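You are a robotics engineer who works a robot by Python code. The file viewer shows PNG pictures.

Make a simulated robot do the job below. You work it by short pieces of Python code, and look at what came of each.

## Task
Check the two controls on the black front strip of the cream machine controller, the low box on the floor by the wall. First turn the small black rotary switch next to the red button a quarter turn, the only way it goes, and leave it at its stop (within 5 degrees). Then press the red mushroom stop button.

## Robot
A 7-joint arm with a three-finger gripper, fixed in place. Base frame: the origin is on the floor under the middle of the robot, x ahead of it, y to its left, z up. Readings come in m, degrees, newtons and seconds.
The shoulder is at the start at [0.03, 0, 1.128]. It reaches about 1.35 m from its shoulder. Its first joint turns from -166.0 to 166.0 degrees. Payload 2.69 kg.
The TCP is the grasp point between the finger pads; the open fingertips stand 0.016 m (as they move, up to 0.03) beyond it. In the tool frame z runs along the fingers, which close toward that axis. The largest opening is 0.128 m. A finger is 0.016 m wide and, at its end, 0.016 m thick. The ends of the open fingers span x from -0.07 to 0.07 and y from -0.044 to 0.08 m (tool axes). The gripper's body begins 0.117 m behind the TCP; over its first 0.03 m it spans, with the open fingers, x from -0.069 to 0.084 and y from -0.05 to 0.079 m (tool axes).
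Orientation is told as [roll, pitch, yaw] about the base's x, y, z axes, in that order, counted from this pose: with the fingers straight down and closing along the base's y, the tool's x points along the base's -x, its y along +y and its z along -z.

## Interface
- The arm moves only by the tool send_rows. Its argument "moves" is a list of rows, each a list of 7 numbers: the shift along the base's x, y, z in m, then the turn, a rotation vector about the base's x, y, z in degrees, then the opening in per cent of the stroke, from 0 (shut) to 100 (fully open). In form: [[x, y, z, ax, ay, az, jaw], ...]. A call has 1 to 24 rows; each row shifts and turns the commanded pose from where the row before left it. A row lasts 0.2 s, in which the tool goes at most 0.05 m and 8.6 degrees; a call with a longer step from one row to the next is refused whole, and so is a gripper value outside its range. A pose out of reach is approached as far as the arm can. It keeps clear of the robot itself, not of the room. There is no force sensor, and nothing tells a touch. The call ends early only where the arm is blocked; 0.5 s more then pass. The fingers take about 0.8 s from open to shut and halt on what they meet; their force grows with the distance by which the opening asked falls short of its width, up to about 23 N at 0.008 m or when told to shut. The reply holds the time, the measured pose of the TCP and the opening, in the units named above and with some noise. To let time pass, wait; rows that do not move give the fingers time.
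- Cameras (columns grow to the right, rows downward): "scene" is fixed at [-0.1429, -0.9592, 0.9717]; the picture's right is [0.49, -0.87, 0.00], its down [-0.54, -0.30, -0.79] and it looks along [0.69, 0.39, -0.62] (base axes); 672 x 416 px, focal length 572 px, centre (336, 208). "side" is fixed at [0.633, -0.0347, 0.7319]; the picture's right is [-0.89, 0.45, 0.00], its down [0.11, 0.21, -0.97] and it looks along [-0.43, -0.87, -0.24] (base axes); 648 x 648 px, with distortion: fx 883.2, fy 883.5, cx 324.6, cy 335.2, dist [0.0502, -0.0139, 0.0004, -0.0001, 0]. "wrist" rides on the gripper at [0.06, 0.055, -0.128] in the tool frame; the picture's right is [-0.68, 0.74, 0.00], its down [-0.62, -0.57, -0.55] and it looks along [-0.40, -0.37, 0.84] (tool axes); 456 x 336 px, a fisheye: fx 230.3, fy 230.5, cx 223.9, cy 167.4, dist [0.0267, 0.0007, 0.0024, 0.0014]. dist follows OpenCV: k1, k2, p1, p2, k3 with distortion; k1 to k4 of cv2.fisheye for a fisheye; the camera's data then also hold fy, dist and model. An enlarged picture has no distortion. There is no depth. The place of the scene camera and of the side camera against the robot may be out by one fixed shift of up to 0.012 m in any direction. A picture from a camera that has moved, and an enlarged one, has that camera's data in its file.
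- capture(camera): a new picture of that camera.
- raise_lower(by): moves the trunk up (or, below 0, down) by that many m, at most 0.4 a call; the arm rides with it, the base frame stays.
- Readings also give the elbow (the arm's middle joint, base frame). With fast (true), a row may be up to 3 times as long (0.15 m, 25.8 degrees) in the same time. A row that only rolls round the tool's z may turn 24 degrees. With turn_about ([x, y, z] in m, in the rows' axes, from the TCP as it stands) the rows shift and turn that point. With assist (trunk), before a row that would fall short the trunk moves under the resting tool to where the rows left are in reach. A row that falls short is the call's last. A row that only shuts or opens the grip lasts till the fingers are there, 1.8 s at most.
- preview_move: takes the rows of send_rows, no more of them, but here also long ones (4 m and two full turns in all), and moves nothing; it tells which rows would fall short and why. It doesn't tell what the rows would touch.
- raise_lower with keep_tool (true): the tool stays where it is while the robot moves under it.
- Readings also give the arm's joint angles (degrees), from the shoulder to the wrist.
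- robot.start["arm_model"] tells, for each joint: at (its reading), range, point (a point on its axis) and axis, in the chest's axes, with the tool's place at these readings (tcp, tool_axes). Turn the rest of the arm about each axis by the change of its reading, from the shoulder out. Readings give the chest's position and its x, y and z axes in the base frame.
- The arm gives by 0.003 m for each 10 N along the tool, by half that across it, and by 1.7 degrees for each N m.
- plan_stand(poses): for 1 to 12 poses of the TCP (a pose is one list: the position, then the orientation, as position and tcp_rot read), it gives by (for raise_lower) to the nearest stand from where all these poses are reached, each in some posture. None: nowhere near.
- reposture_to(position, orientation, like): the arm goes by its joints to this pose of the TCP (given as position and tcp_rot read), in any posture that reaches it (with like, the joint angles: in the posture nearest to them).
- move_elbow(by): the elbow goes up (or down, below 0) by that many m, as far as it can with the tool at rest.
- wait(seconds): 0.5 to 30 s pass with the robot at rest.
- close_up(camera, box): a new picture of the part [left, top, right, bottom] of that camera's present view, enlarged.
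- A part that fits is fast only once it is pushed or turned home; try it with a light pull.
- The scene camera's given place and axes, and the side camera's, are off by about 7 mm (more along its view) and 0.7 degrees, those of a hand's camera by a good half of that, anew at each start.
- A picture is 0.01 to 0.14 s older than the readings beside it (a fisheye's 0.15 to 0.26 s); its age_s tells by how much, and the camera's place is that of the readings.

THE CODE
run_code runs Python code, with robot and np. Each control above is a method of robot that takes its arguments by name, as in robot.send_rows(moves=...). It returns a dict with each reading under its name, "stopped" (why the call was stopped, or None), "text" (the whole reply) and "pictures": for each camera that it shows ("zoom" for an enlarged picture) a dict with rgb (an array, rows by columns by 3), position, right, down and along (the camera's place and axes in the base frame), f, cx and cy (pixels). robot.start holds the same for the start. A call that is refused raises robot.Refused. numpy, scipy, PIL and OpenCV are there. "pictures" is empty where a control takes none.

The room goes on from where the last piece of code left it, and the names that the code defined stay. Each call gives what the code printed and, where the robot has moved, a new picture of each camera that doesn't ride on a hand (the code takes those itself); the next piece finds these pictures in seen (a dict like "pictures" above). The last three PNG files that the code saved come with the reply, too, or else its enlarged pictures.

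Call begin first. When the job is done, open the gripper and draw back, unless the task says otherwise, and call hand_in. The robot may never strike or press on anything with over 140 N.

Request:
begin()

```text
The code runs in /workdir/runs/start0.
t: 0.0
position: [0.4401, -0.4153, 0.6112]
tcp_rot: [0.1, 0.0, 0.1]
finger_gap: 0.128
joint angles: [45.4, 28.6, 51.7, 85.1, 0.1, 14.6, -45.5]
elbow: [0.3177, -0.2954, 1.3718]
trunk travel left (down, up): [-0.075, 0.275]
chest position: [-0.0004, -0.0002, 1.1276]
chest axes: [[1.0, -0.0003, -0.0001], [0.0003, 1.0, 0.0001], [0.0001, -0.0001, 1.0]]
at 0 s; pictures: scene, side
```

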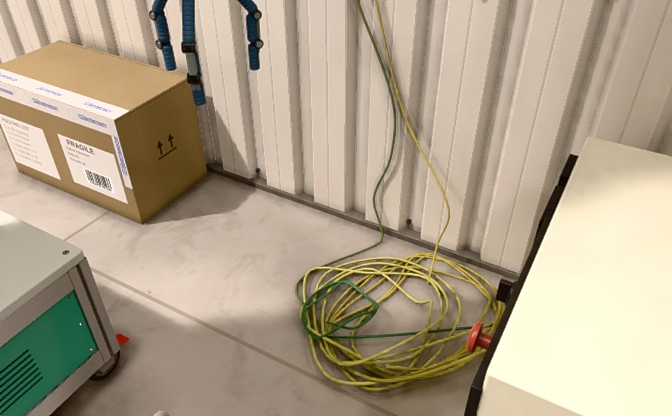

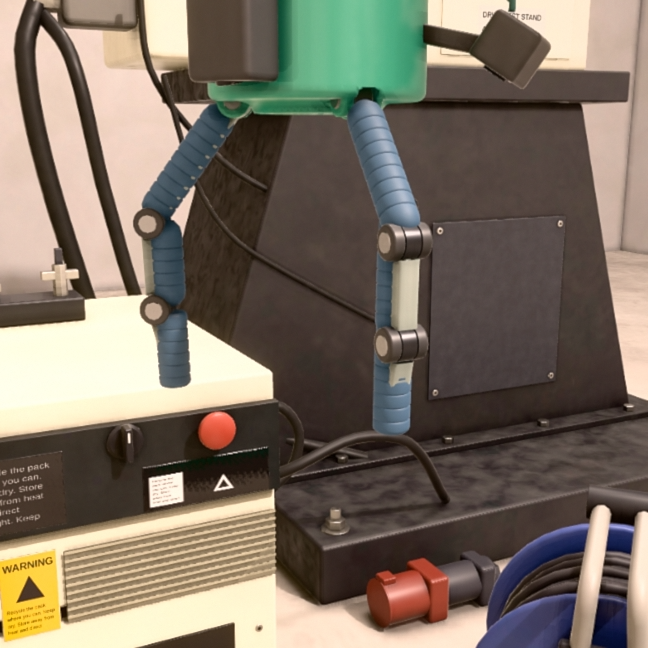

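```python
import pprint
from PIL import Image
print({k:v for k,v in robot.start.items() if k not in('pictures','text')})
for k,p in robot.start['pictures'].items():
    print(k,{a:b for a,b in p.items() if a!='rgb'})
r=robot.capture(camera='wrist'); p=r['pictures']['wrist']; print({a:b for a,b in p.items() if a!='rgb'})
Image.fromarray(p['rgb']).resize((912,672)).save('w.png')
r=robot.close_up(camera='side',box=[80,380,280,520]); z1=r['pictures']['zoom']; print({a:b for a,b in z1.items() if a!='rgb'}); Image.fromarray(z1['rgb']).save('z1.png')
r=robot.close_up(camera='scene',box=[430,250,570,380]); z2=r['pictures']['zoom']; print({a:b for a,b in z2.items() if a!='rgb'}); Image.fromarray(z2['rgb']).save('z2.png')
```

```text
{'stopped': None, 't': 0.0, 'position': [0.4401, -0.4153, 0.6112], 'tcp_rot': [0.1, 0.0, 0.1], 'finger_gap': 0.128, 'joint angles': [45.4, 28.6, 51.7, 85.1, 0.1, 14.6, -45.5], 'elbow': [0.3177, -0.2954, 1.3718], 'trunk travel left (down, up)': [-0.075, 0.275], 'chest position': [-0.0004, -0.0002, 1.1276], 'chest axes': [[1.0, -0.0003, -0.0001], [0.0003, 1.0, 0.0001], [0.0001, -0.0001, 1.0]], 'arm_model': {'at': [45.43, 28.57, 51.67, 85.14, 0.05, 14.61, -45.47], 'range': [[-164.0, 164.0], [-84.0, 118.0], [-26.0, 95.0], [2.0, 147.0], [-164.0, 164.0], [-115.0, 115.0], [-172.0, 172.0]], 'point': [[0.0299, 0.0001, -0.1777], [0.0299, 0.0001, 0.0003], [0.1224, -0.0938, 0.2423], [0.3183, -0.2927, 0.2447], [0.3777, -0.353, 0.0985], [0.439, -0.4153, -0.2363], [0.4391, -0.4153, -0.3063]], 'axis': [[0.0001, -0.0001, -1.0], [0.7124, 0.7017, 0.0], [0.7124, 0.7017, 0.0], [0.7124, 0.7017, 0.0], [0.1772, -0.1798, -0.9676], [0.7131, 0.7011, 0.0002], [0.0003, 0.0001, -1.0]], 'slides': [False, False, False, False, False, False, False], 'tcp': [0.4391, -0.4152, -0.5163],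 'tool_axes': [[-1.0, 0.0003, -0.0003], [0.0003, 1.0, 0.0001], [0.0003, 0.0001, -1.0]]}}
scene {'position': array([-0.1429, -0.9592,  0.9717]), 'right': array([ 0.4943, -0.8693,  0.    ]), 'down': array([-0.535 , -0.3042, -0.7882]), 'along': array([ 0.6852,  0.3896, -0.6154]), 'f': 571.5, 'cx': 336.0, 'cy': 208.0, 'age_s': 0.042}
wrist {'position': array([ 0.3784, -0.3607,  0.7379]), 'right': array([ 6.779e-01,  7.351e-01, -5.000e-04]), 'down': array([ 0.6148, -0.5667,  0.5485]), 'along': array([ 0.403 , -0.3722, -0.8361]), 'f': 230.3, 'cx': 223.9, 'cy': 167.4, 'fy': 230.5, 'dist': array([0.0267, 0.0007, 0.0024, 0.0014]), 'model': 'fisheye', 'age_s': 0.198}
side {'position': array([ 0.633 , -0.0347,  0.7319]), 'right': array([-0.8943,  0.4474,  0.    ]), 'down': array([ 0.1062,  0.2122, -0.9714]), 'along': array([-0.4346, -0.8688, -0.2373]), 'f': 883.2, 'cx': 324.6, 'cy': 335.2, 'fy': 883.5, 'dist': array([ 0.0502, -0.0139,  0.0004, -0.0001,  0.    ]), 'model': 'radial', 'age_s': 0.024}
{'position': array([ 0.3784, -0.3607,  0.7379]), 'right': array([ 6.779e-01,  7.351e-01, -5.000e-04]), 'down': array([ 0.6148, -0.5667,  0.5485]), 'along': array([ 0.403 , -0.3722, -0.8361]), 'f': 230.3, 'cx': 223.9, 'cy': 167.4, 'fy': 230.5, 'dist': array([0.0267, 0.0007, 0.0024, 0.0014]), 'model': 'fisheye', 'age_s': 0.198}
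{'position': array([ 0.633 , -0.0347,  0.7319]), 'right': array([-0.8943,  0.4474,  0.    ]), 'down': array([ 0.1062,  0.2122, -0.9714]), 'along': array([-0.4346, -0.8688, -0.2373]), 'f': 2874.5, 'cx': 792.8, 'cy': -48.5, 'age_s': 0.024}
{'position': array([-0.1429, -0.9592,  0.9717]), 'right': array([ 0.4943, -0.8693,  0.    ]), 'down': array([-0.535 , -0.3042, -0.7882]), 'along': array([ 0.6852,  0.3896, -0.6154]), 'f': 1828.7, 'cx': -188.8, 'cy': -134.4, 'age_s': 0.042}
at 0 s; pictures: w.png, z1.png, z2.png
```

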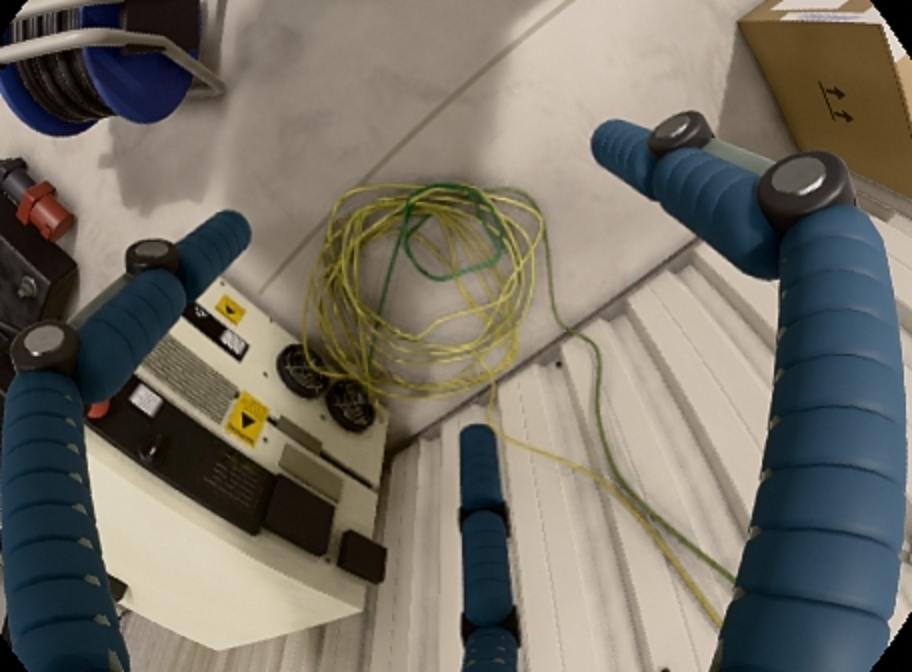

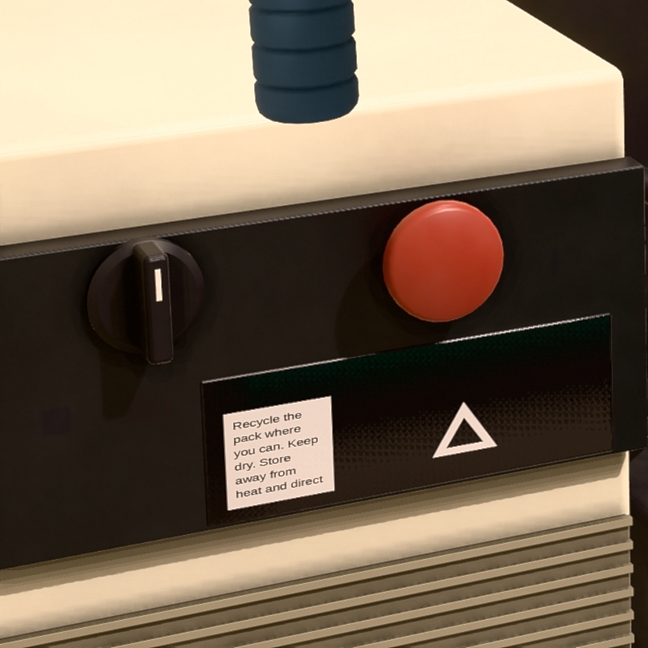

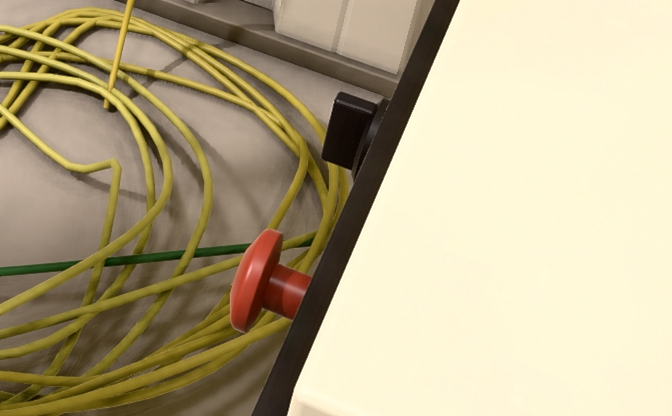

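```python
import cv2
from scipy.spatial.transform import Rotation as R
def ray(p,u,v):
    if p.get('model')=='fisheye':
        K=np.array([[p['f'],0,p['cx']],[0,p['fy'],p['cy']],[0,0,1]])
        x,y=cv2.fisheye.undistortPoints(np.array([[[u,v]]],float),K,np.array(p['dist'],float))[0,0]
    elif p.get('model')=='radial':
        K=np.array([[p['f'],0,p['cx']],[0,p['fy'],p['cy']],[0,0,1]])
        x,y=cv2.undistortPoints(np.array([[[u,v]]],float),K,np.array(p['dist'],float))[0,0]
    else:
        x=(u-p['cx'])/p['f'];y=(v-p['cy'])/p['f']
    d=x*np.array(p['right'])+y*np.array(p['down'])+np.array(p['along'])
    return np.array(p['position']),d/np.linalg.norm(d)
def proj(p,X):
    d=np.array(X)-p['position']; c=np.array([d@p['right'],d@p['down'],d@p['along']])
    if p.get('model')=='fisheye':
        K=np.array([[p['f'],0,p['cx']],[0,p['fy'],p['cy']],[0,0,1]])
        return cv2.fisheye.projectPoints(c.reshape(1,1,3),np.zeros(3),np.zeros(3),K,np.array(p['dist'],float))[0][0,0]
    if p.get('model')=='radial':
        K=np.array([[p['f'],0,p['cx']],[0,p['fy'],p['cy']],[0,0,1]])
        return cv2.projectPoints(c.reshape(1,1,3),np.zeros(3),np.zeros(3),K,np.array(p['dist'],float))[0][0,0]
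    return np.array([p['cx']+p['f']*c[0]/c[2],p['cy']+p['f']*c[1]/c[2]])
def tri(*rs):
    A=np.zeros((3,3));b=np.zeros(3)
    for o,d in rs:
        M=np.eye(3)-np.outer(d,d);A+=M;b+=M@o
    X=np.linalg.solve(A,b)
    return X,[float(np.linalg.norm(np.cross(X-o,d))) for o,d in rs]
np.set_printoptions(precision=4,suppress=True)
w0=p
print('button',tri(ray(z1,445,261),ray(z2,246,279)))
print('knob top front',tri(ray(z1,154,256),ray(z2,337,95)))
print('knob bot front',tri(ray(z1,160,362),ray(z2,323,157)))
print('knob',tri(ray(z1,157,308),ray(z2,330,126),ray(w0,148/2,450/2)))
S=robot.start['pictures']['scene'];D=robot.start['pictures']['side']
print('box corner',tri(ray(z1,622,72),ray(S,487,376)))
def onz(r,z): o,d=r; return o+d*(z-o[2])/d[2]
for z in (0.5,0.55,0.6):
    a=onz(ray(S,487,376),z);b=onz(ray(S,586,138),z); print(a,b,np.degrees(np.arctan2(*(b-a)[[1,0]])))
    a=onz(ray(z1,641,167),z);b=onz(ray(z1,0,258),z); print(a,b,np.degrees(np.arctan2(*(b-a)[[1,0]])))
```

```text
button (array([ 0.338 , -0.8785,  0.4116]), [0.0002863959914318058, 0.0002863959914317806])
knob top front (array([ 0.4331, -0.8815,  0.4285]), [0.0015904843783589111, 0.0015904843783591032])
knob bot front (array([ 0.4326, -0.8824,  0.3926]), [0.0011638710240841794, 0.0011638710240841124])
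knob (array([ 0.422 , -0.8852,  0.4148]), [0.010907100214736534, 0.0061961378647941365, 0.013348068954439681])
box corner (array([ 0.2582, -0.9162,  0.4555]), [0.00012491053525760172, 0.00012491053525771645])
[ 0.2238 -0.9199  0.5   ] [ 0.7362 -0.9168  0.5   ] 0.34678785344306584
[ 0.3493 -0.6901  0.5   ] [ 0.5128 -0.6943  0.5   ] -1.461604424505115
[ 0.1849 -0.9241  0.55  ] [ 0.643  -0.9213  0.55  ] 0.3467878534430706
[ 0.4105 -0.5488  0.55  ] [ 0.5387 -0.5521  0.55  ] -1.4616044245051385
[ 0.1461 -0.9283  0.6   ] [ 0.5498 -0.9258  0.6   ] 0.34678785344307667
[ 0.4716 -0.4075  0.6   ] [ 0.5647 -0.4099  0.6   ] -1.4616044245050783
at 0 s; pictures: none, as the robot has not moved
```

```python
print('wall floor',onz(ray(S,210,172),0),onz(ray(S,515,280),0),'wheel',onz(ray(S,105,378),0))
R0=np.diag([-1.,1,-1])
def rpy2R(a): return R.from_euler('xyz',a,degrees=True).as_matrix()@R0
def R2rpy(M): return R.from_matrix(M@R0.T).as_euler('xyz',degrees=True)
def Rface(roll):
    # tool z along -y; roll about tool z (positive = clockwise seen from the hand)
    return R.from_euler('x',-90,degrees=True).as_matrix()@R0@R.from_euler('z',roll,degrees=True).as_matrix()
for roll in (-180,-135,-90,-45,0,45,90,135):
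    M=Rface(roll)
    print(roll,'y',M[:,1],'cam',M@[0.06,0.055,-0.128],R2rpy(M))
    r=robot.plan_stand(poses=[[0.433,-0.89,0.41,*R2rpy(M)],[0.433,-0.75,0.41,*R2rpy(M)],[0.338,-0.89,0.41,*R2rpy(M)]])
    print(r['text'])
```

```text
wall floor [0.9047 0.072  0.    ] [ 0.9075 -0.8518 -0.    ] wheel [ 0.2301 -0.2155  0.    ]
-180 y [-0. -0.  1.] cam [0.06  0.128 0.055] [ 90.   0. 180.]
by: None
-135 y [-0.7071 -0.      0.7071] cam [0.0035 0.128  0.0813] [ 90.  45. 180.]
by: None
solution.py:74: UserWarning: Gimbal lock detected. Setting third angle to zero since it is not possible to uniquely determine all angles.
-90 y [-1.  0. -0.] cam [-0.055  0.128  0.06 ] [-90.  90.   0.]
by: None
-45 y [-0.7071  0.     -0.7071] cam [-0.0813  0.128   0.0035] [-90.  45.   0.]
by: None
0 y [ 0.  0. -1.] cam [-0.06   0.128 -0.055] [-90.   0.   0.]
by: None
45 y [ 0.7071  0.     -0.7071] cam [-0.0035  0.128  -0.0813] [-90. -45.  -0.]
by: None
90 y [ 1.  0. -0.] cam [ 0.055  0.128 -0.06 ] [-90. -90.   0.]
by: None
135 y [ 0.7071 -0.      0.7071] cam [ 0.0813  0.128  -0.0035] [  90.  -45. -180.]
by: None
at 0 s; pictures: scene, side
```

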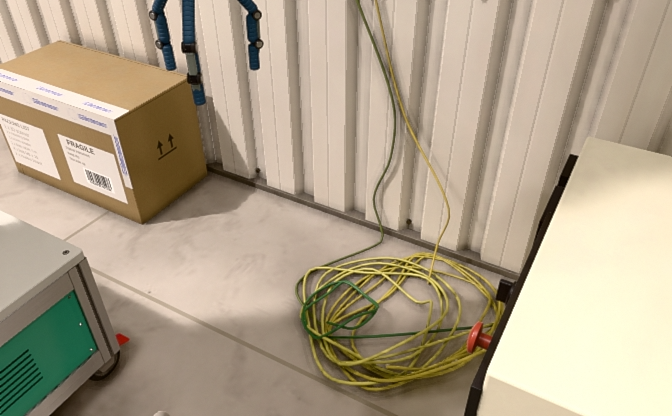

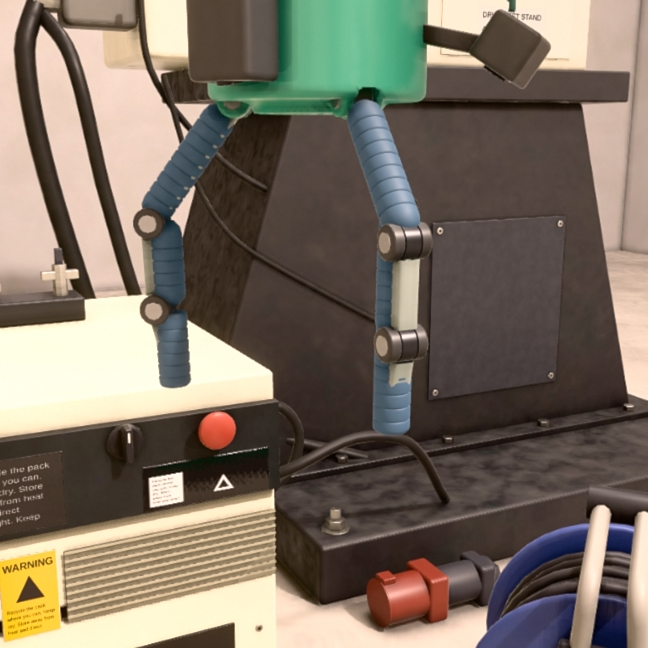

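```python
import warnings; warnings.filterwarnings('ignore')
from scipy.optimize import least_squares
AM=robot.start['arm_model']
q0=np.array(AM['at']);PT=np.array(AM['point']);AX=np.array(AM['axis']);AX/=np.linalg.norm(AX,axis=1)[:,None];RG=np.array(AM['range'])
TA=np.array(AM['tool_axes']).T
def fk(q,h=1.1276,allp=False):
    Rm=np.eye(3);t=np.zeros(3);pts=[]
    for i in range(7):
        pts.append(Rm@PT[i]+t+[0,0,h])
        Ri=R.from_rotvec(AX[i]*np.radians(q[i]-q0[i])).as_matrix()
        t=t+Rm@(PT[i]-Ri@PT[i]);Rm=Rm@Ri
    P=Rm@np.array(AM['tcp'])+t+[0,0,h]
    return (P,Rm@TA,pts) if allp else (P,Rm@TA)
def ik(P,M,h,qi=None,n=1):
    best=None
    for k in range(n):
        s=np.array(qi if qi is not None else q0) if k==0 else np.random.uniform(RG[:,0],RG[:,1])
        s=np.clip(s,RG[:,0]+.1,RG[:,1]-.1)
        def f(q):
            p,m=fk(q,h);return np.r_[(p-P)*1000,R.from_matrix(m@M.T).as_rotvec()*300,(q-s)*0.001]
        r=least_squares(f,s,bounds=(RG[:,0],RG[:,1]),max_nfev=60)
        e=np.linalg.norm(r.fun[:6])
        if best is None or e<best[1]:best=(r.x,e)
        if e<0.5:break
    return best
def Rt(tilt,roll,yaw=0):
    return R.from_euler('z',yaw,degrees=True).as_matrix()@R.from_euler('x',-90+tilt,degrees=True).as_matrix()@R0@R.from_euler('z',roll,degrees=True).as_matrix()
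for tilt in (0,5,10,15,20,30,45):
    for yaw in (0,15):
        M=Rt(tilt,-90,yaw)
        q,e=ik(np.array([0.433,-0.88,0.41]),M,1.1276-0.075,n=3)
        print(tilt,yaw,q.round(1),round(e,1),robot.plan_stand(poses=[[0.433,-0.88,0.41,*R2rpy(M)]])['text'])
```

```text
0 0 [  56.1   88.3   46.3   16.7 -142.6   66.6  -16.9] 0.0 by: None
0 15 [  61.4   85.4   61.1    2.  -164.    59.5   -8.3] 1.0 by: 0.0
5 0 [  56.2   84.1   46.2   23.1 -141.6   63.3  -16.3] 0.0 by: 0.0
5 15 [  61.5   79.9   60.8   10.5 -164.    57.2   -7.6] 0.0 by: 0.0
10 0 [  56.3   80.4   46.4   27.5 -140.5   59.2  -16.3] 0.0 by: 0.0
10 15 [  61.6   75.8   59.8   17.7 -163.6   54.1   -7.4] 0.0 by: 0.0
15 0 [  56.5   76.7   48.8   28.4 -138.8   54.   -17.5] 0.0 by: 0.0
15 15 [  61.7   72.1   62.1   18.3 -162.7   48.5   -8.2] 0.0 by: 0.0
20 0 [  56.8   73.8   49.2   30.7 -137.1   49.1  -18.7] 0.0 by: 0.0
20 15 [  61.8   69.    62.1   21.4 -161.9   43.5   -8.8] 0.0 by: 0.0
30 0 [  57.7   67.8   55.3   26.9 -129.7   37.   -26.3] 0.0 by: 0.0
30 15 [  62.2   64.8   59.2   28.2 -159.5   33.2  -10.9] 0.0 by: 0.0
45 0 [  59.4   64.6   51.5   30.8 -108.9   22.4  -47. ] 0.0 by: 0.0
45 15 [  62.9   61.1   58.8   27.  -142.5   14.   -28.1] 0.0 by: 0.0
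at 0 s; pictures: scene, side
```

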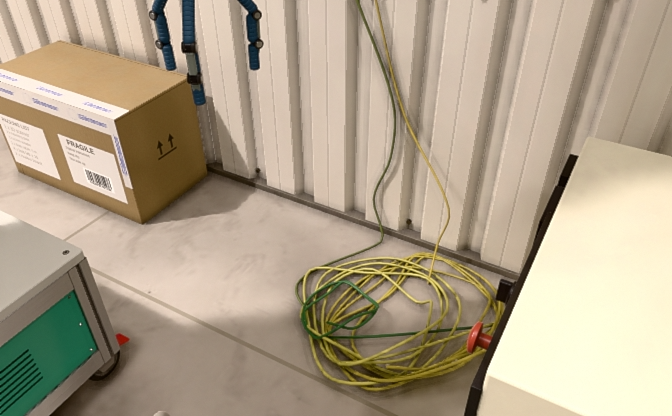

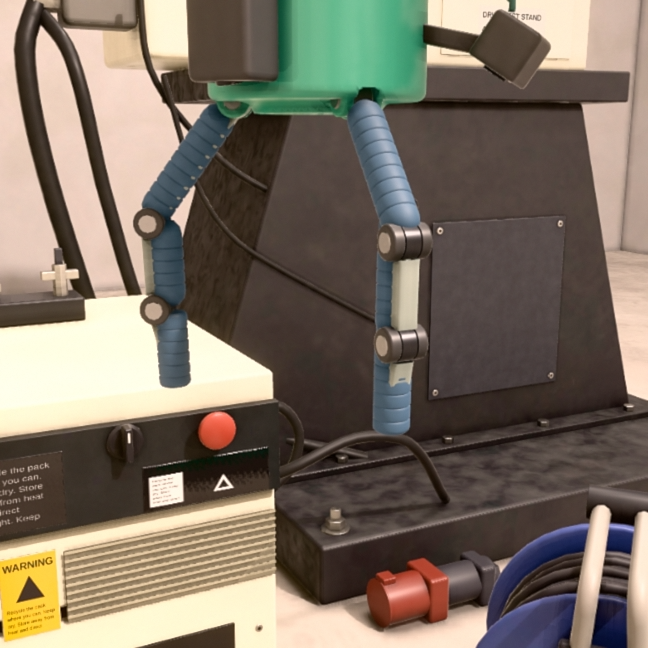

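```python
cmdP=np.array(robot.start['position']);cmdR=rpy2R(robot.start['tcp_rot']);jaw=100
def rows_to(P,M,j=None,step=0.04,ast=7.5,fromP=None,fromR=None,n=None):
    fp=cmdP if fromP is None else fromP; fr=cmdR if fromR is None else fromR
    d=np.array(P)-fp; rv=np.degrees(R.from_matrix(M@fr.T).as_rotvec())
    if n is None: n=max(1,int(np.ceil(max(np.linalg.norm(d)/step,np.linalg.norm(rv)/ast))))
    return [[*map(float,d/n),*map(float,rv/n),float(jaw if j is None else j)] for _ in range(n)]
for roll in (-90,0,90):
  for tilt in (0,8):
    M=Rt(tilt,roll)
    rows=rows_to([0.433,-0.72,0.46],M,n=6)+rows_to([0.433,-0.88,0.41],M,fromP=np.array([0.433,-0.72,0.46]),fromR=M,n=4)
    print(roll,tilt,robot.preview_move(moves=rows)['text'])
```

```text
-90 0 every row is in reach
-90 8 every row is in reach
0 0 every row is in reach
0 8 every row is in reach
90 0 every row is in reach
90 8 every row is in reach
at 0 s; pictures: scene, side
```

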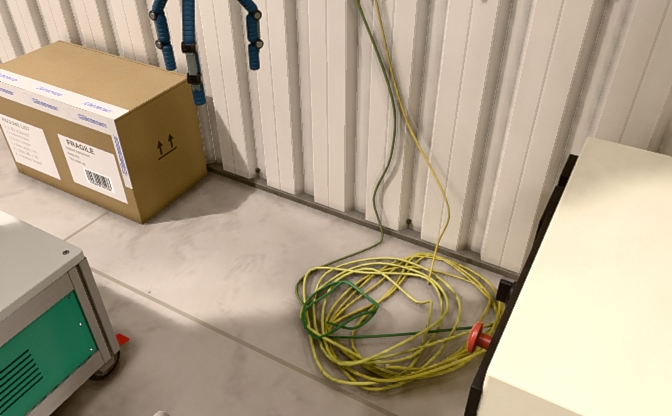

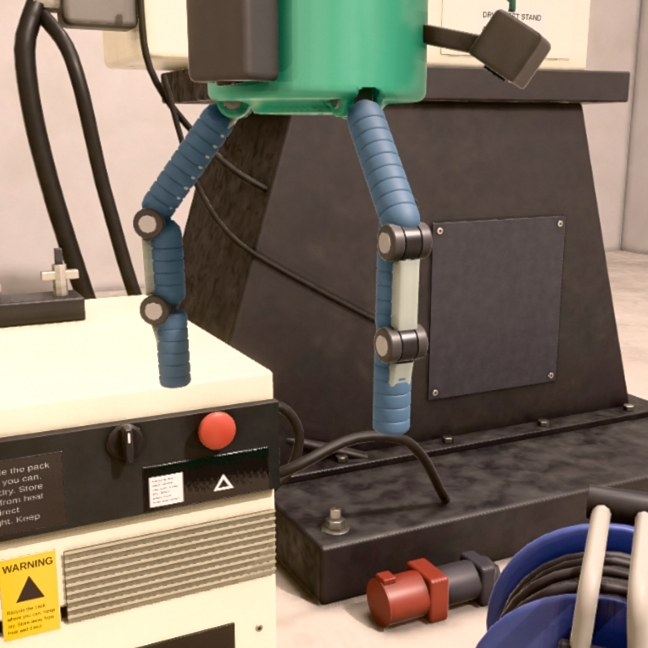

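```python
def show(r):
    print('t',r['t'],'pos',r['position'],'rot',r['tcp_rot'],'gap',r['finger_gap'],'q',r['joint angles'],'stopped',r['stopped'],'trunk',r.get('trunk travel left (down, up)'))
def go(P=None,M=None,j=None,step=0.04,ast=7.5,n=None,quiet=False):
    global cmdP,cmdR,jaw,last
    P=cmdP if P is None else np.array(P,float); M=cmdR if M is None else M
    rows=rows_to(P,M,j,step,ast,n=n)
    for i in range(0,len(rows),24):
        r=robot.send_rows(moves=rows[i:i+24]); last=r
        if r['stopped']:
            print('STOPPED',r['text']); cmdP=np.array(r['position']);cmdR=rpy2R(r['tcp_rot']); return r
    cmdP=P.copy();cmdR=M.copy()
    if j is not None: jaw=j
    if not quiet:
        show(r); print('  err',np.array(r['position'])-cmdP,np.degrees(R.from_matrix(rpy2R(r['tcp_rot'])@cmdR.T).as_rotvec()))
    return r
def wr(name='w.png',s=2):
    p=robot.capture(camera='wrist')['pictures']['wrist']
    if name: Image.fromarray(p['rgb']).resize((456*s,336*s),Image.LANCZOS).save(name)
    return p
def zoom(cam,box,name=None,gamma=1):
    p=robot.close_up(camera=cam,box=[int(b) for b in box])['pictures']['zoom']
    if name: Image.fromarray((255*(p['rgb']/255.)**gamma).astype('uint8')).save(name)
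    return p
r=robot.raise_lower(by=-0.05,keep_tool=True); show(r)
cmdP=np.array(r['position']);cmdR=rpy2R(r['tcp_rot'])
go([0.433,-0.62,0.53],Rt(20,-90))
go([0.433,-0.73,0.43],Rt(0,-90))
w1=wr()
```

```text
t 1.8 pos [0.4401, -0.4156, 0.6109] rot [0.1, 0.0, 0.1] gap 0.128 q [45.4, 23.7, 52.9, 86.1, 0.0, 17.3, -45.4] stopped None trunk [-0.025, 0.325]
t 5.3 pos [0.4334, -0.6201, 0.5305] rot [-0.8, 69.9, 89.3] gap 0.128 q [41.7, 40.2, 79.6, 48.8, -127.9, 62.5, -9.3] stopped None trunk [-0.031, 0.319]
  err [ 0.0004 -0.0001  0.0005] [ 0.0983 -0.2749  0.0515]
t 6.8 pos [0.4332, -0.7292, 0.4295] rot [-25.5, 89.8, 64.5] gap 0.128 q [48.1, 73.5, 66.9, 22.0, -136.8, 76.8, -11.9] stopped None trunk [-0.031, 0.319]
  err [ 0.0002  0.0008 -0.0005] [ 0.1805 -0.0861  0.    ]
at 7 s; pictures: scene, side, w.png
```

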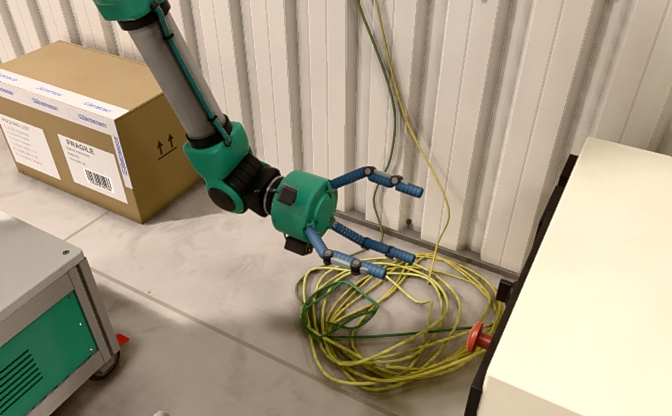

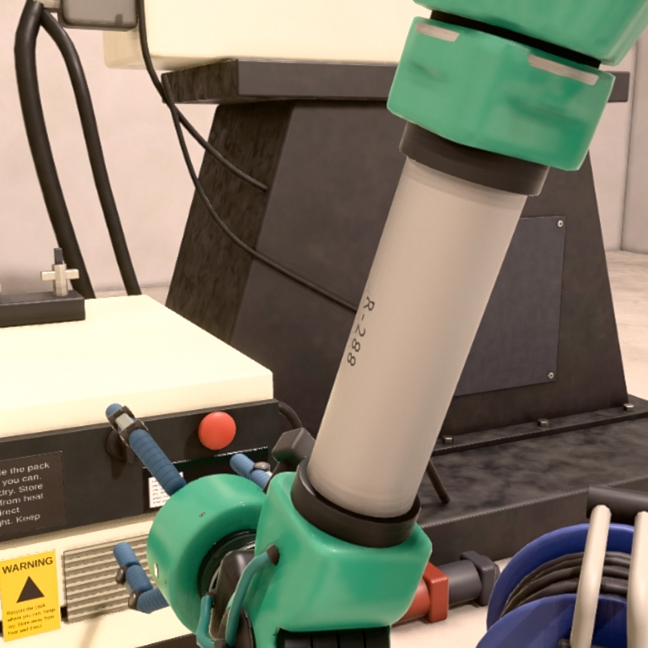

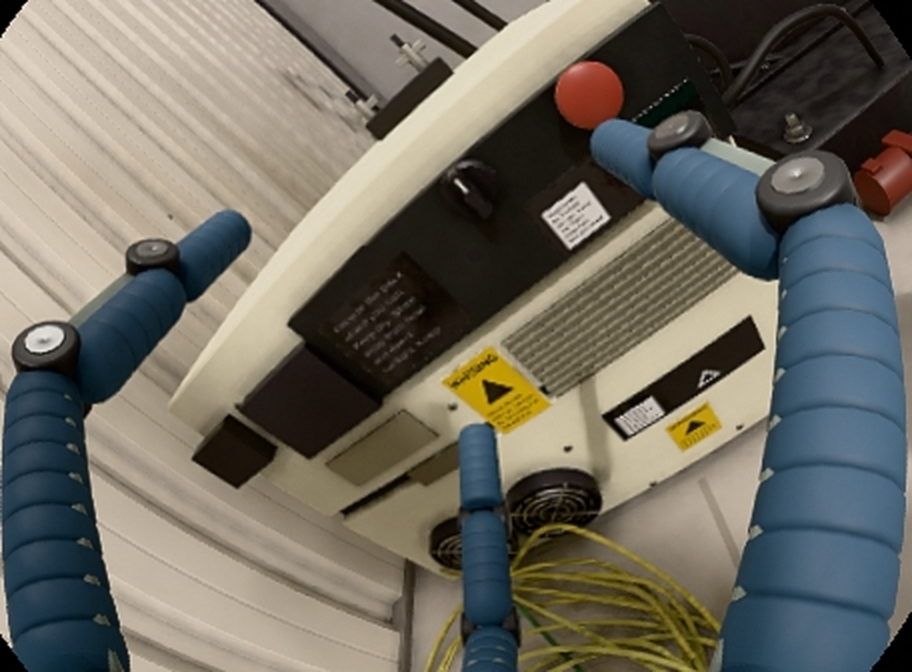

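```python
K=np.array([0.433,-0.882,0.411]);B=np.array([0.338,-0.8785,0.4116])
def zk(X,name=None,h=38,gamma=0.6):
    p=robot.capture(camera='wrist')['pictures']['wrist']
    u,v=proj(p,X)
    u=min(max(u,h),456-h);v=min(max(v,h),336-h)
    z=zoom('wrist',[u-h,v-h,u+h,v+h],name,gamma); z['cmdP']=cmdP.copy(); z['cmdR']=cmdR.copy(); z['full']=p
    return z
V=[]
V.append(zk(K,'a.png'))
go([0.433,-0.80,0.411],Rt(0,-90)); robot.wait(seconds=0.5)
V.append(zk(K,'b.png'))
go([0.433,-0.80,0.411],Rt(0,-180)); robot.wait(seconds=0.5)
V.append(zk(K,'c.png'))
for z in V: print(z['rgb'].shape,z['f'],z['cx'],z['cy'],z['position'],z['along'],proj(z,K))
```

```text
t 7.7 pos [0.4325, -0.7989, 0.4113] rot [-140.9, 89.9, -51.0] gap 0.128 q [52.1, 82.0, 57.5, 17.6, -139.7, 72.2, -14.5] stopped None trunk [-0.019, 0.331]
  err [-0.0005  0.0011  0.0003] [-0.0777 -0.063  -0.1   ]
t 11.2 pos [0.4309, -0.7996, 0.4109] rot [89.9, 0.2, 179.9] gap 0.128 q [52.3, 83.5, 47.7, 30.3, -140.8, 75.3, -101.4] stopped None trunk [-0.011, 0.339]
  err [-0.0021  0.0004 -0.0001] [ 0.0998 -0.2001 -0.0998]
(456, 456, 3) 1266.8 191.4 573.6 [ 0.3752 -0.6009  0.4875] [ 0.3722 -0.8342 -0.4069] [230.0719 240.9656]
(456, 456, 3) 1296.3 227.1 525.3 [ 0.3784 -0.6709  0.4707] [ 0.3732 -0.8349 -0.4045] [229.2532 239.8474]
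(456, 456, 3) 1288.3 239.1 541.8 [ 0.4893 -0.6717  0.4653] [-0.4023 -0.8348 -0.3759] [232.9288 244.0007]
at 12 s; pictures: scene, side, a.png, b.png, c.png
```

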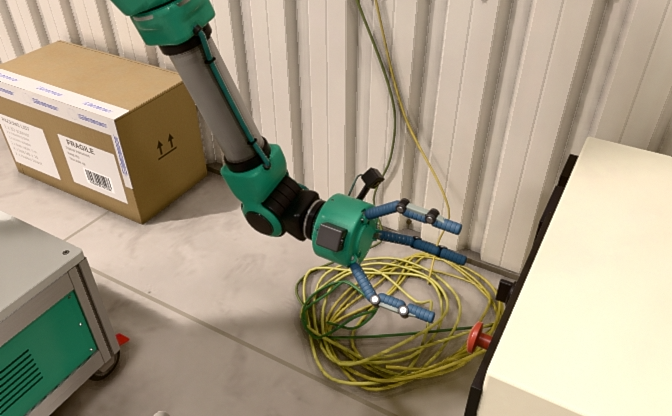

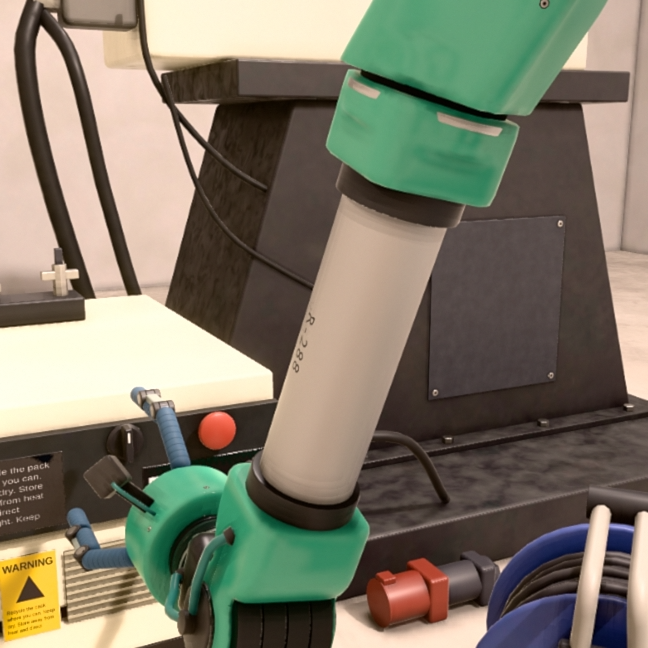

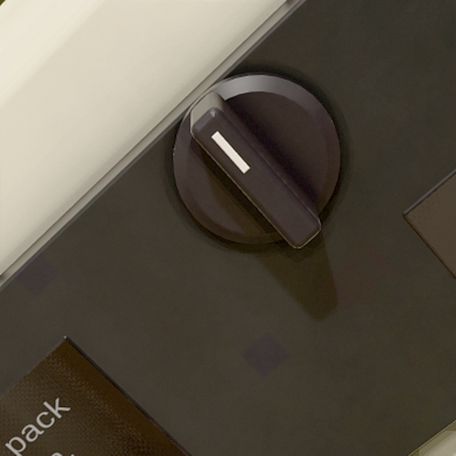

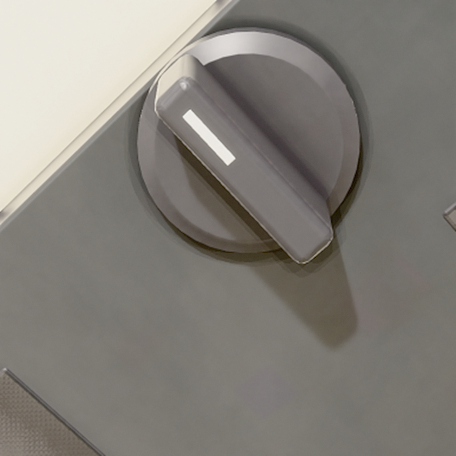

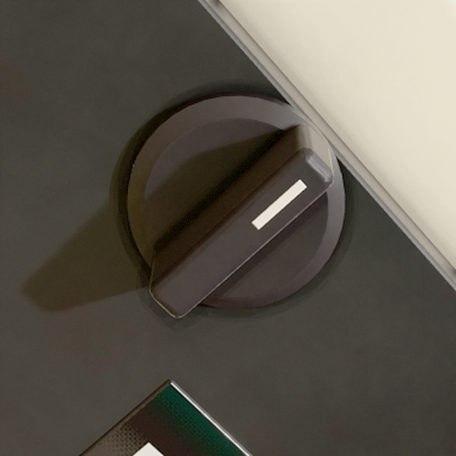

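```python
def mark(z):
    g=z['rgb'].min(2).astype(float)
    m=(g>170).astype('uint8')
    n,l,st,c=cv2.connectedComponentsWithStats(m)
    out=[]
    for i in range(1,n):
        if 150<st[i,4]<3000:
            ys,xs=np.nonzero(l==i); P=np.c_[xs,ys].astype(float); mu=P.mean(0)
            w,v=np.linalg.eigh(np.cov((P-mu).T))
            L=np.sqrt(12*w)
            if 2.5<L[1]/L[0]<8 and st[i,4]>0.85*L[0]*L[1]: out.append((mu,v[:,1],L))
    return out
K=np.array([0.433,-0.885,0.421])
go([0.433,-0.80,0.42],Rt(0,-135),quiet=True); robot.wait(seconds=0.5); V.append(zk(K))
go([0.433,-0.80,0.42],Rt(0,-45),quiet=True); robot.wait(seconds=0.5); V.append(zk(K))
go([0.433,-0.80,0.42],Rt(0,0)); robot.wait(seconds=0.5); V.append(zk(K,'a.png'))
go([0.433,-0.80,0.42],Rt(0,60)); robot.wait(seconds=0.5); V.append(zk(K,'b.png'))
go([0.433,-0.74,0.44],Rt(0,30)); robot.wait(seconds=0.5); V.append(zk(K,'c.png'))
for z in V: print(mark(z))
```

```text
t 19.2 pos [0.4314, -0.7984, 0.4205] rot [-89.9, -0.3, 0.1] gap 0.128 q [52.3, 79.8, 60.9, 15.6, -139.8, 71.4, 75.2] stopped None trunk [-0.015, 0.335]
  err [-0.0016  0.0016  0.0005] [ 0.1003 -0.2999  0.1003]
t 21.6 pos [0.4317, -0.7994, 0.4203] rot [-90.0, -60.3, -0.1] gap 0.128 q [52.2, 78.4, 61.8, 16.1, -139.7, 71.5, 135.3] stopped None trunk [-0.009, 0.341]
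  err [-0.0013  0.0006  0.0003] [-0.0003 -0.3    -0.1   ]
t 23.5 pos [0.4317, -0.7375, 0.4407] rot [-90.0, -30.1, 0.0] gap 0.128 q [48.8, 70.5, 66.4, 25.7, -137.5, 77.0, 108.5] stopped None trunk [-0.009, 0.341]
  err [-0.0013  0.0025  0.0007] [-0.  -0.1  0. ]
[(array([230.4132, 151.8832]), array([0.6623, 0.7493]), array([ 7.0332, 47.8054]))]
[(array([168.3906,  77.9335]), array([-0.5431,  0.8397]), array([10.9212, 36.7006])), (array([208.4633, 136.9379]), array([0.6782, 0.7349]), array([10.6505, 66.4339]))]
[(array([279.1851, 203.9321]), array([-0.7457,  0.6663]), array([ 9.3031, 63.9246]))]
[(array([262.8075, 219.5062]), array([-0.0473,  0.9989]), array([ 9.0953, 61.6319]))]
[(array([231.9525, 155.7881]), array([-0.9991, -0.0413]), array([ 9.2129, 64.3859]))]
[(array([185.4469, 161.1298]), array([-0.7372,  0.6757]), array([ 9.4184, 63.0842])), (array([101.4585, 440.0059]), array([-0.7462,  0.6658]), array([10.9843, 51.8732]))]
[]
[(array([191.1114, 179.3816]), array([-0.2727,  0.9621]), array([ 6.9579, 51.7793]))]
at 24 s; pictures: scene, side, a.png, b.png, c.png
```

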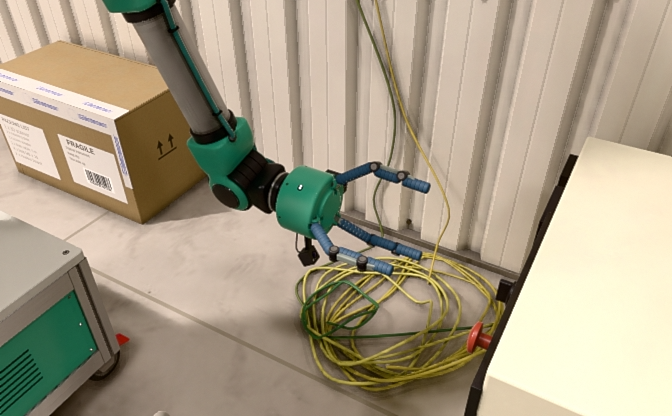

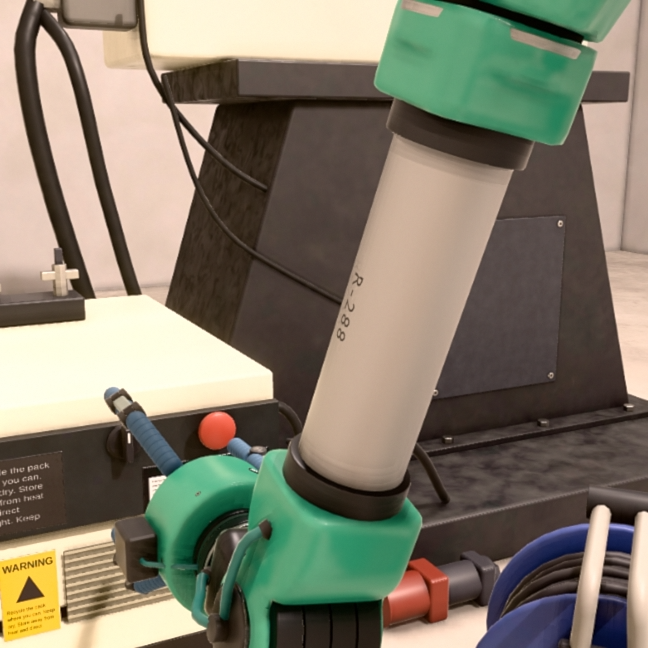

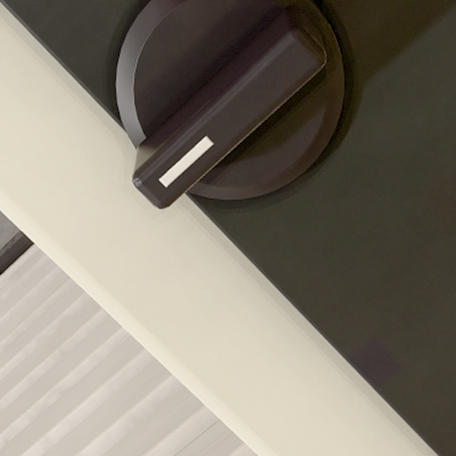

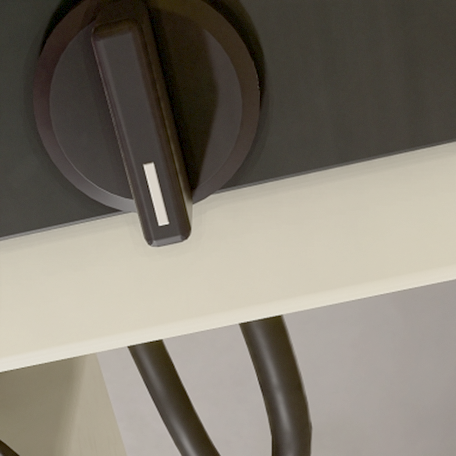

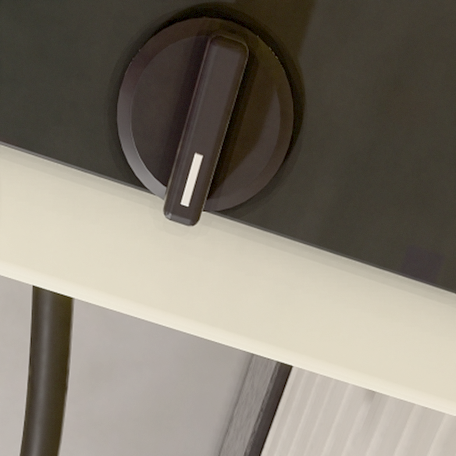

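```python
obs=[(230.41,151.88),(208.46,136.94),(279.19,203.93),(262.81,219.51),(231.95,155.79),(185.45,161.13),(156,194),(191.11,179.38)]
def redc(p):
    a=p['rgb'].astype(float); m=((a[...,0]>1.8*a[...,1])&(a[...,0]>90)&(a[...,0]>1.8*a[...,2])).astype('uint8')
    n,l,st,c=cv2.connectedComponentsWithStats(m); u=proj(p,B)
    i=min([i for i in range(1,n) if st[i,4]>60],key=lambda i:np.linalg.norm(c[i]-u),default=None)
    return (c[i],st[i]) if i else None
for z in V: print(redc(z['full']),proj(z['full'],B))
def corr(p,x):
    C=np.c_[p['right'],p['down'],p['along']]
    C2=C@R.from_rotvec(x[3:6]).as_matrix()
    q=dict(p);q['position']=p['position']+C@x[:3];q['right'],q['down'],q['along']=C2.T
    return q
def res(x):
    o=[]
    for z,u in zip(V,obs): o+=list((proj(corr(z,x[3:]),x[:3])-u)/3)
    return np.r_[o,x[3:6]/0.003,x[6:9]/np.radians(0.4)]
s=least_squares(res,np.r_[K,np.zeros(6)],x_scale=0.001); print(s.x,s.fun.round(1)); print(np.sqrt(np.diag(np.linalg.inv(s.jac.T@s.jac))))
print(tri(*[ray(z,*u) for z,u in zip(V,obs)]))
CX=s.x[3:];MK=s.x[:3]
W=Image.new('RGB',(456*3,336*3))
for i,z in enumerate(V): W.paste(Image.fromarray(z['full']['rgb']),(456*(i%3),336*(i//3)))
W.save('a.png')
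```

```text
(array([294.4792,  47.2855]), array([278,  31,  33,  33, 795], dtype=int32)) [289.7158  60.1259]
(array([306.8386,  39.0191]), array([ 284,   16,   45,   44, 1468], dtype=int32)) [302.2986  54.0174]
(array([283.1354, 173.7216]), array([267, 157,  35,  32, 783], dtype=int32)) [280.919  175.6162]
(array([320.0326, 124.0326]), array([ 303,  105,   36,   38, 1013], dtype=int32)) [313.7695 132.5354]
(array([234.2541,   8.5651]), array([211,   0,  48,  22, 791], dtype=int32)) [236.6394  19.8361]
(array([149.3328,  24.8858]), array([ 126,    4,   44,   45, 1340], dtype=int32)) [159.1676  43.51  ]
(array([127.7905, 127.2486]), array([112, 112,  29,  31, 358], dtype=int32)) [135.2723 133.6418]
(array([144.2046,  45.832 ]), array([127,  32,  33,  32, 738], dtype=int32)) [153.5548  58.3309]
[ 0.4252 -0.8768  0.418   0.005   0.0054  0.0036 -0.0135 -0.0071 -0.0051] [-1.8  0.5  2.4 -1.8 -0.7  0.3 -0.9  0.6 -0.8  0.3  1.6 -1.2  0.9  1.3
 -1.   0.5  1.7  1.8  1.2 -1.9 -1.  -0.7]
[0.0002 0.0046 0.0002 0.0012 0.0023 0.0027 0.005  0.0054 0.0062]
(array([ 0.4245, -0.9067,  0.4186]), [0.0018655967202282461, 0.004931030094681921, 0.002887517971442328, 0.0035689881793316953, 0.002664126913338175, 0.003934628755289923, 0.004464279162430696, 0.00563029372025956])
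at 24 s; pictures: a.png
```

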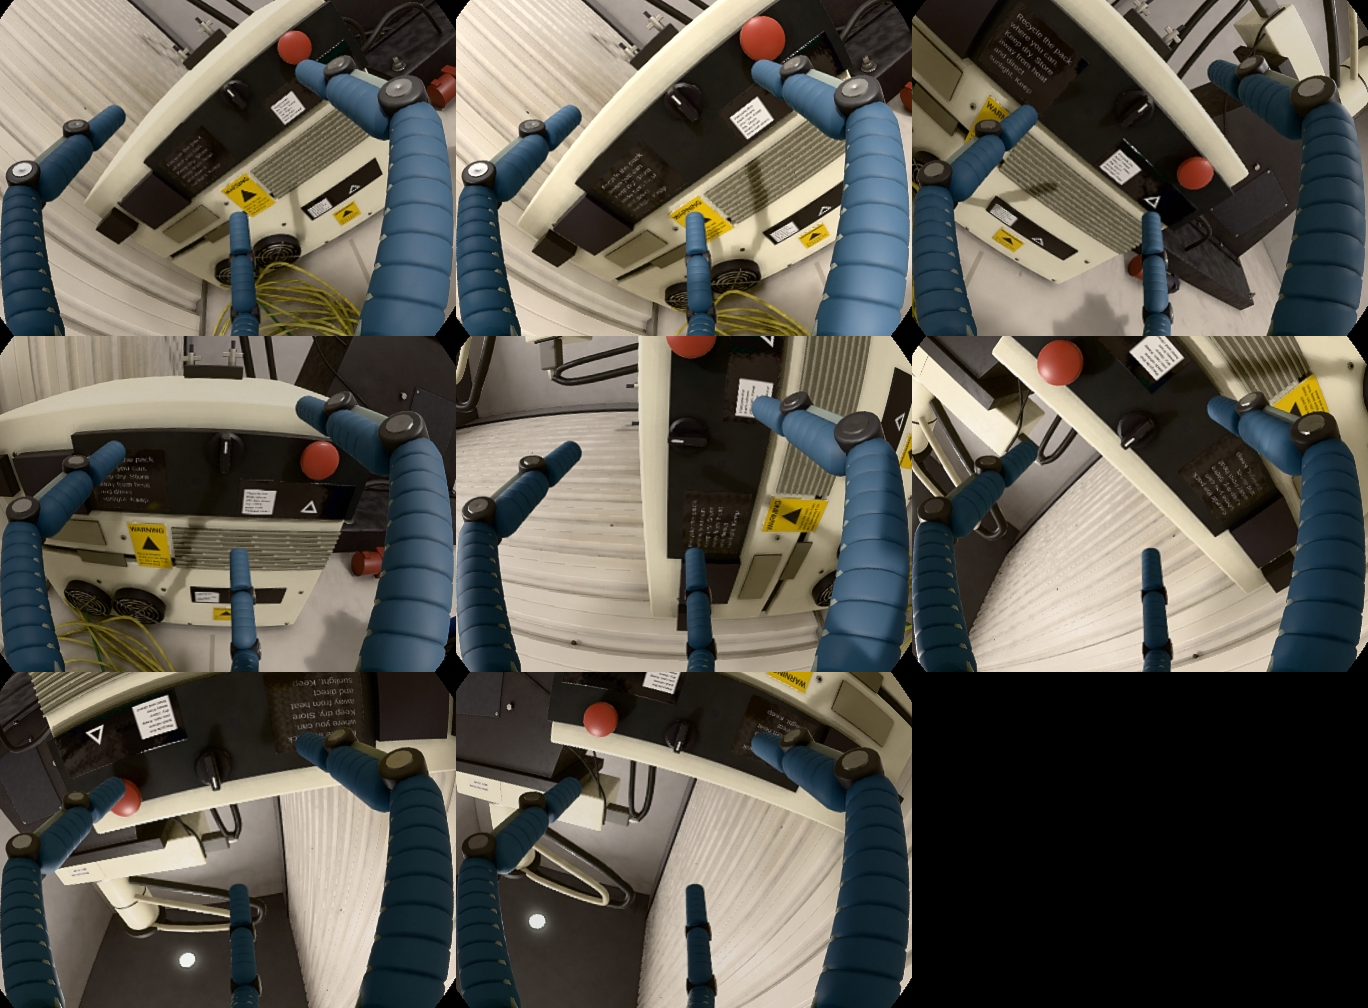

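```python
go([0.425,-0.80,0.41],Rt(0,-90))
go(j=25); robot.wait(seconds=0.5); wa=wr(None); sa=zoom('scene',[380,230,540,370])
go(j=0); robot.wait(seconds=0.5); wb=wr(None); sb=zoom('scene',[380,230,540,370],'b.png')
Image.fromarray(np.hstack([wa['rgb'],wb['rgb']])).resize((1824,672),Image.LANCZOS).save('a.png')
Image.fromarray(sa['rgb']).save('c.png')
print({a:b for a,b in sb.items() if a!='rgb'},sb['rgb'].shape)
for dz in (0,0.016,0.03): print(proj(sb,cmdP+[0,-dz,0]),proj(wb,cmdP+[0,-dz,0])*2,proj(corr(wb,CX),cmdP+[0,-dz,0])*2)
```

```text
t 27.7 pos [0.4248, -0.802, 0.412] rot [-37.0, 89.8, 53.0] gap 0.128 q [52.9, 82.1, 46.0, 35.0, -141.6, 76.4, -10.3] stopped None trunk [-0.001, 0.349]
  err [-0.0002 -0.002   0.002 ] [ 0.1597 -0.1204 -0.    ]
t 29.2 pos [0.4232, -0.8013, 0.4105] rot [-28.0, 89.8, 61.9] gap 0.0326 q [52.9, 82.2, 45.9, 34.9, -141.6, 76.4, -10.3] stopped None trunk [-0.001, 0.349]
  err [-0.0018 -0.0013  0.0005] [ 0.1765 -0.094  -0.1   ]
t 30.5 pos [0.4232, -0.8013, 0.4106] rot [-30.1, 89.8, 60.0] gap 0.0023 q [52.9, 82.2, 45.9, 34.9, -141.6, 76.4, -10.3] stopped None trunk [-0.001, 0.349]
  err [-0.0018 -0.0013  0.0006] [ 0.1731 -0.1002  0.1   ]
{'position': array([-0.1429, -0.9592,  0.9717]), 'right': array([ 0.4943, -0.8693,  0.    ]), 'down': array([-0.535 , -0.3042, -0.7882]), 'along': array([ 0.6852,  0.3896, -0.6154]), 'f': 1698.1, 'cx': -32.5, 'cy': -65.4, 'age_s': 0.045} (416, 672, 3)
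[270.7986 127.4149] [442.7094 331.0185] [430.5672 307.9634]
[303.0648 139.3894] [442.9521 306.7705] [432.2367 284.6472]
[331.718  150.0231] [443.1392 288.6414] [433.4973 267.3159]
at 31 s; pictures: scene, side, b.png, a.png, c.png
```

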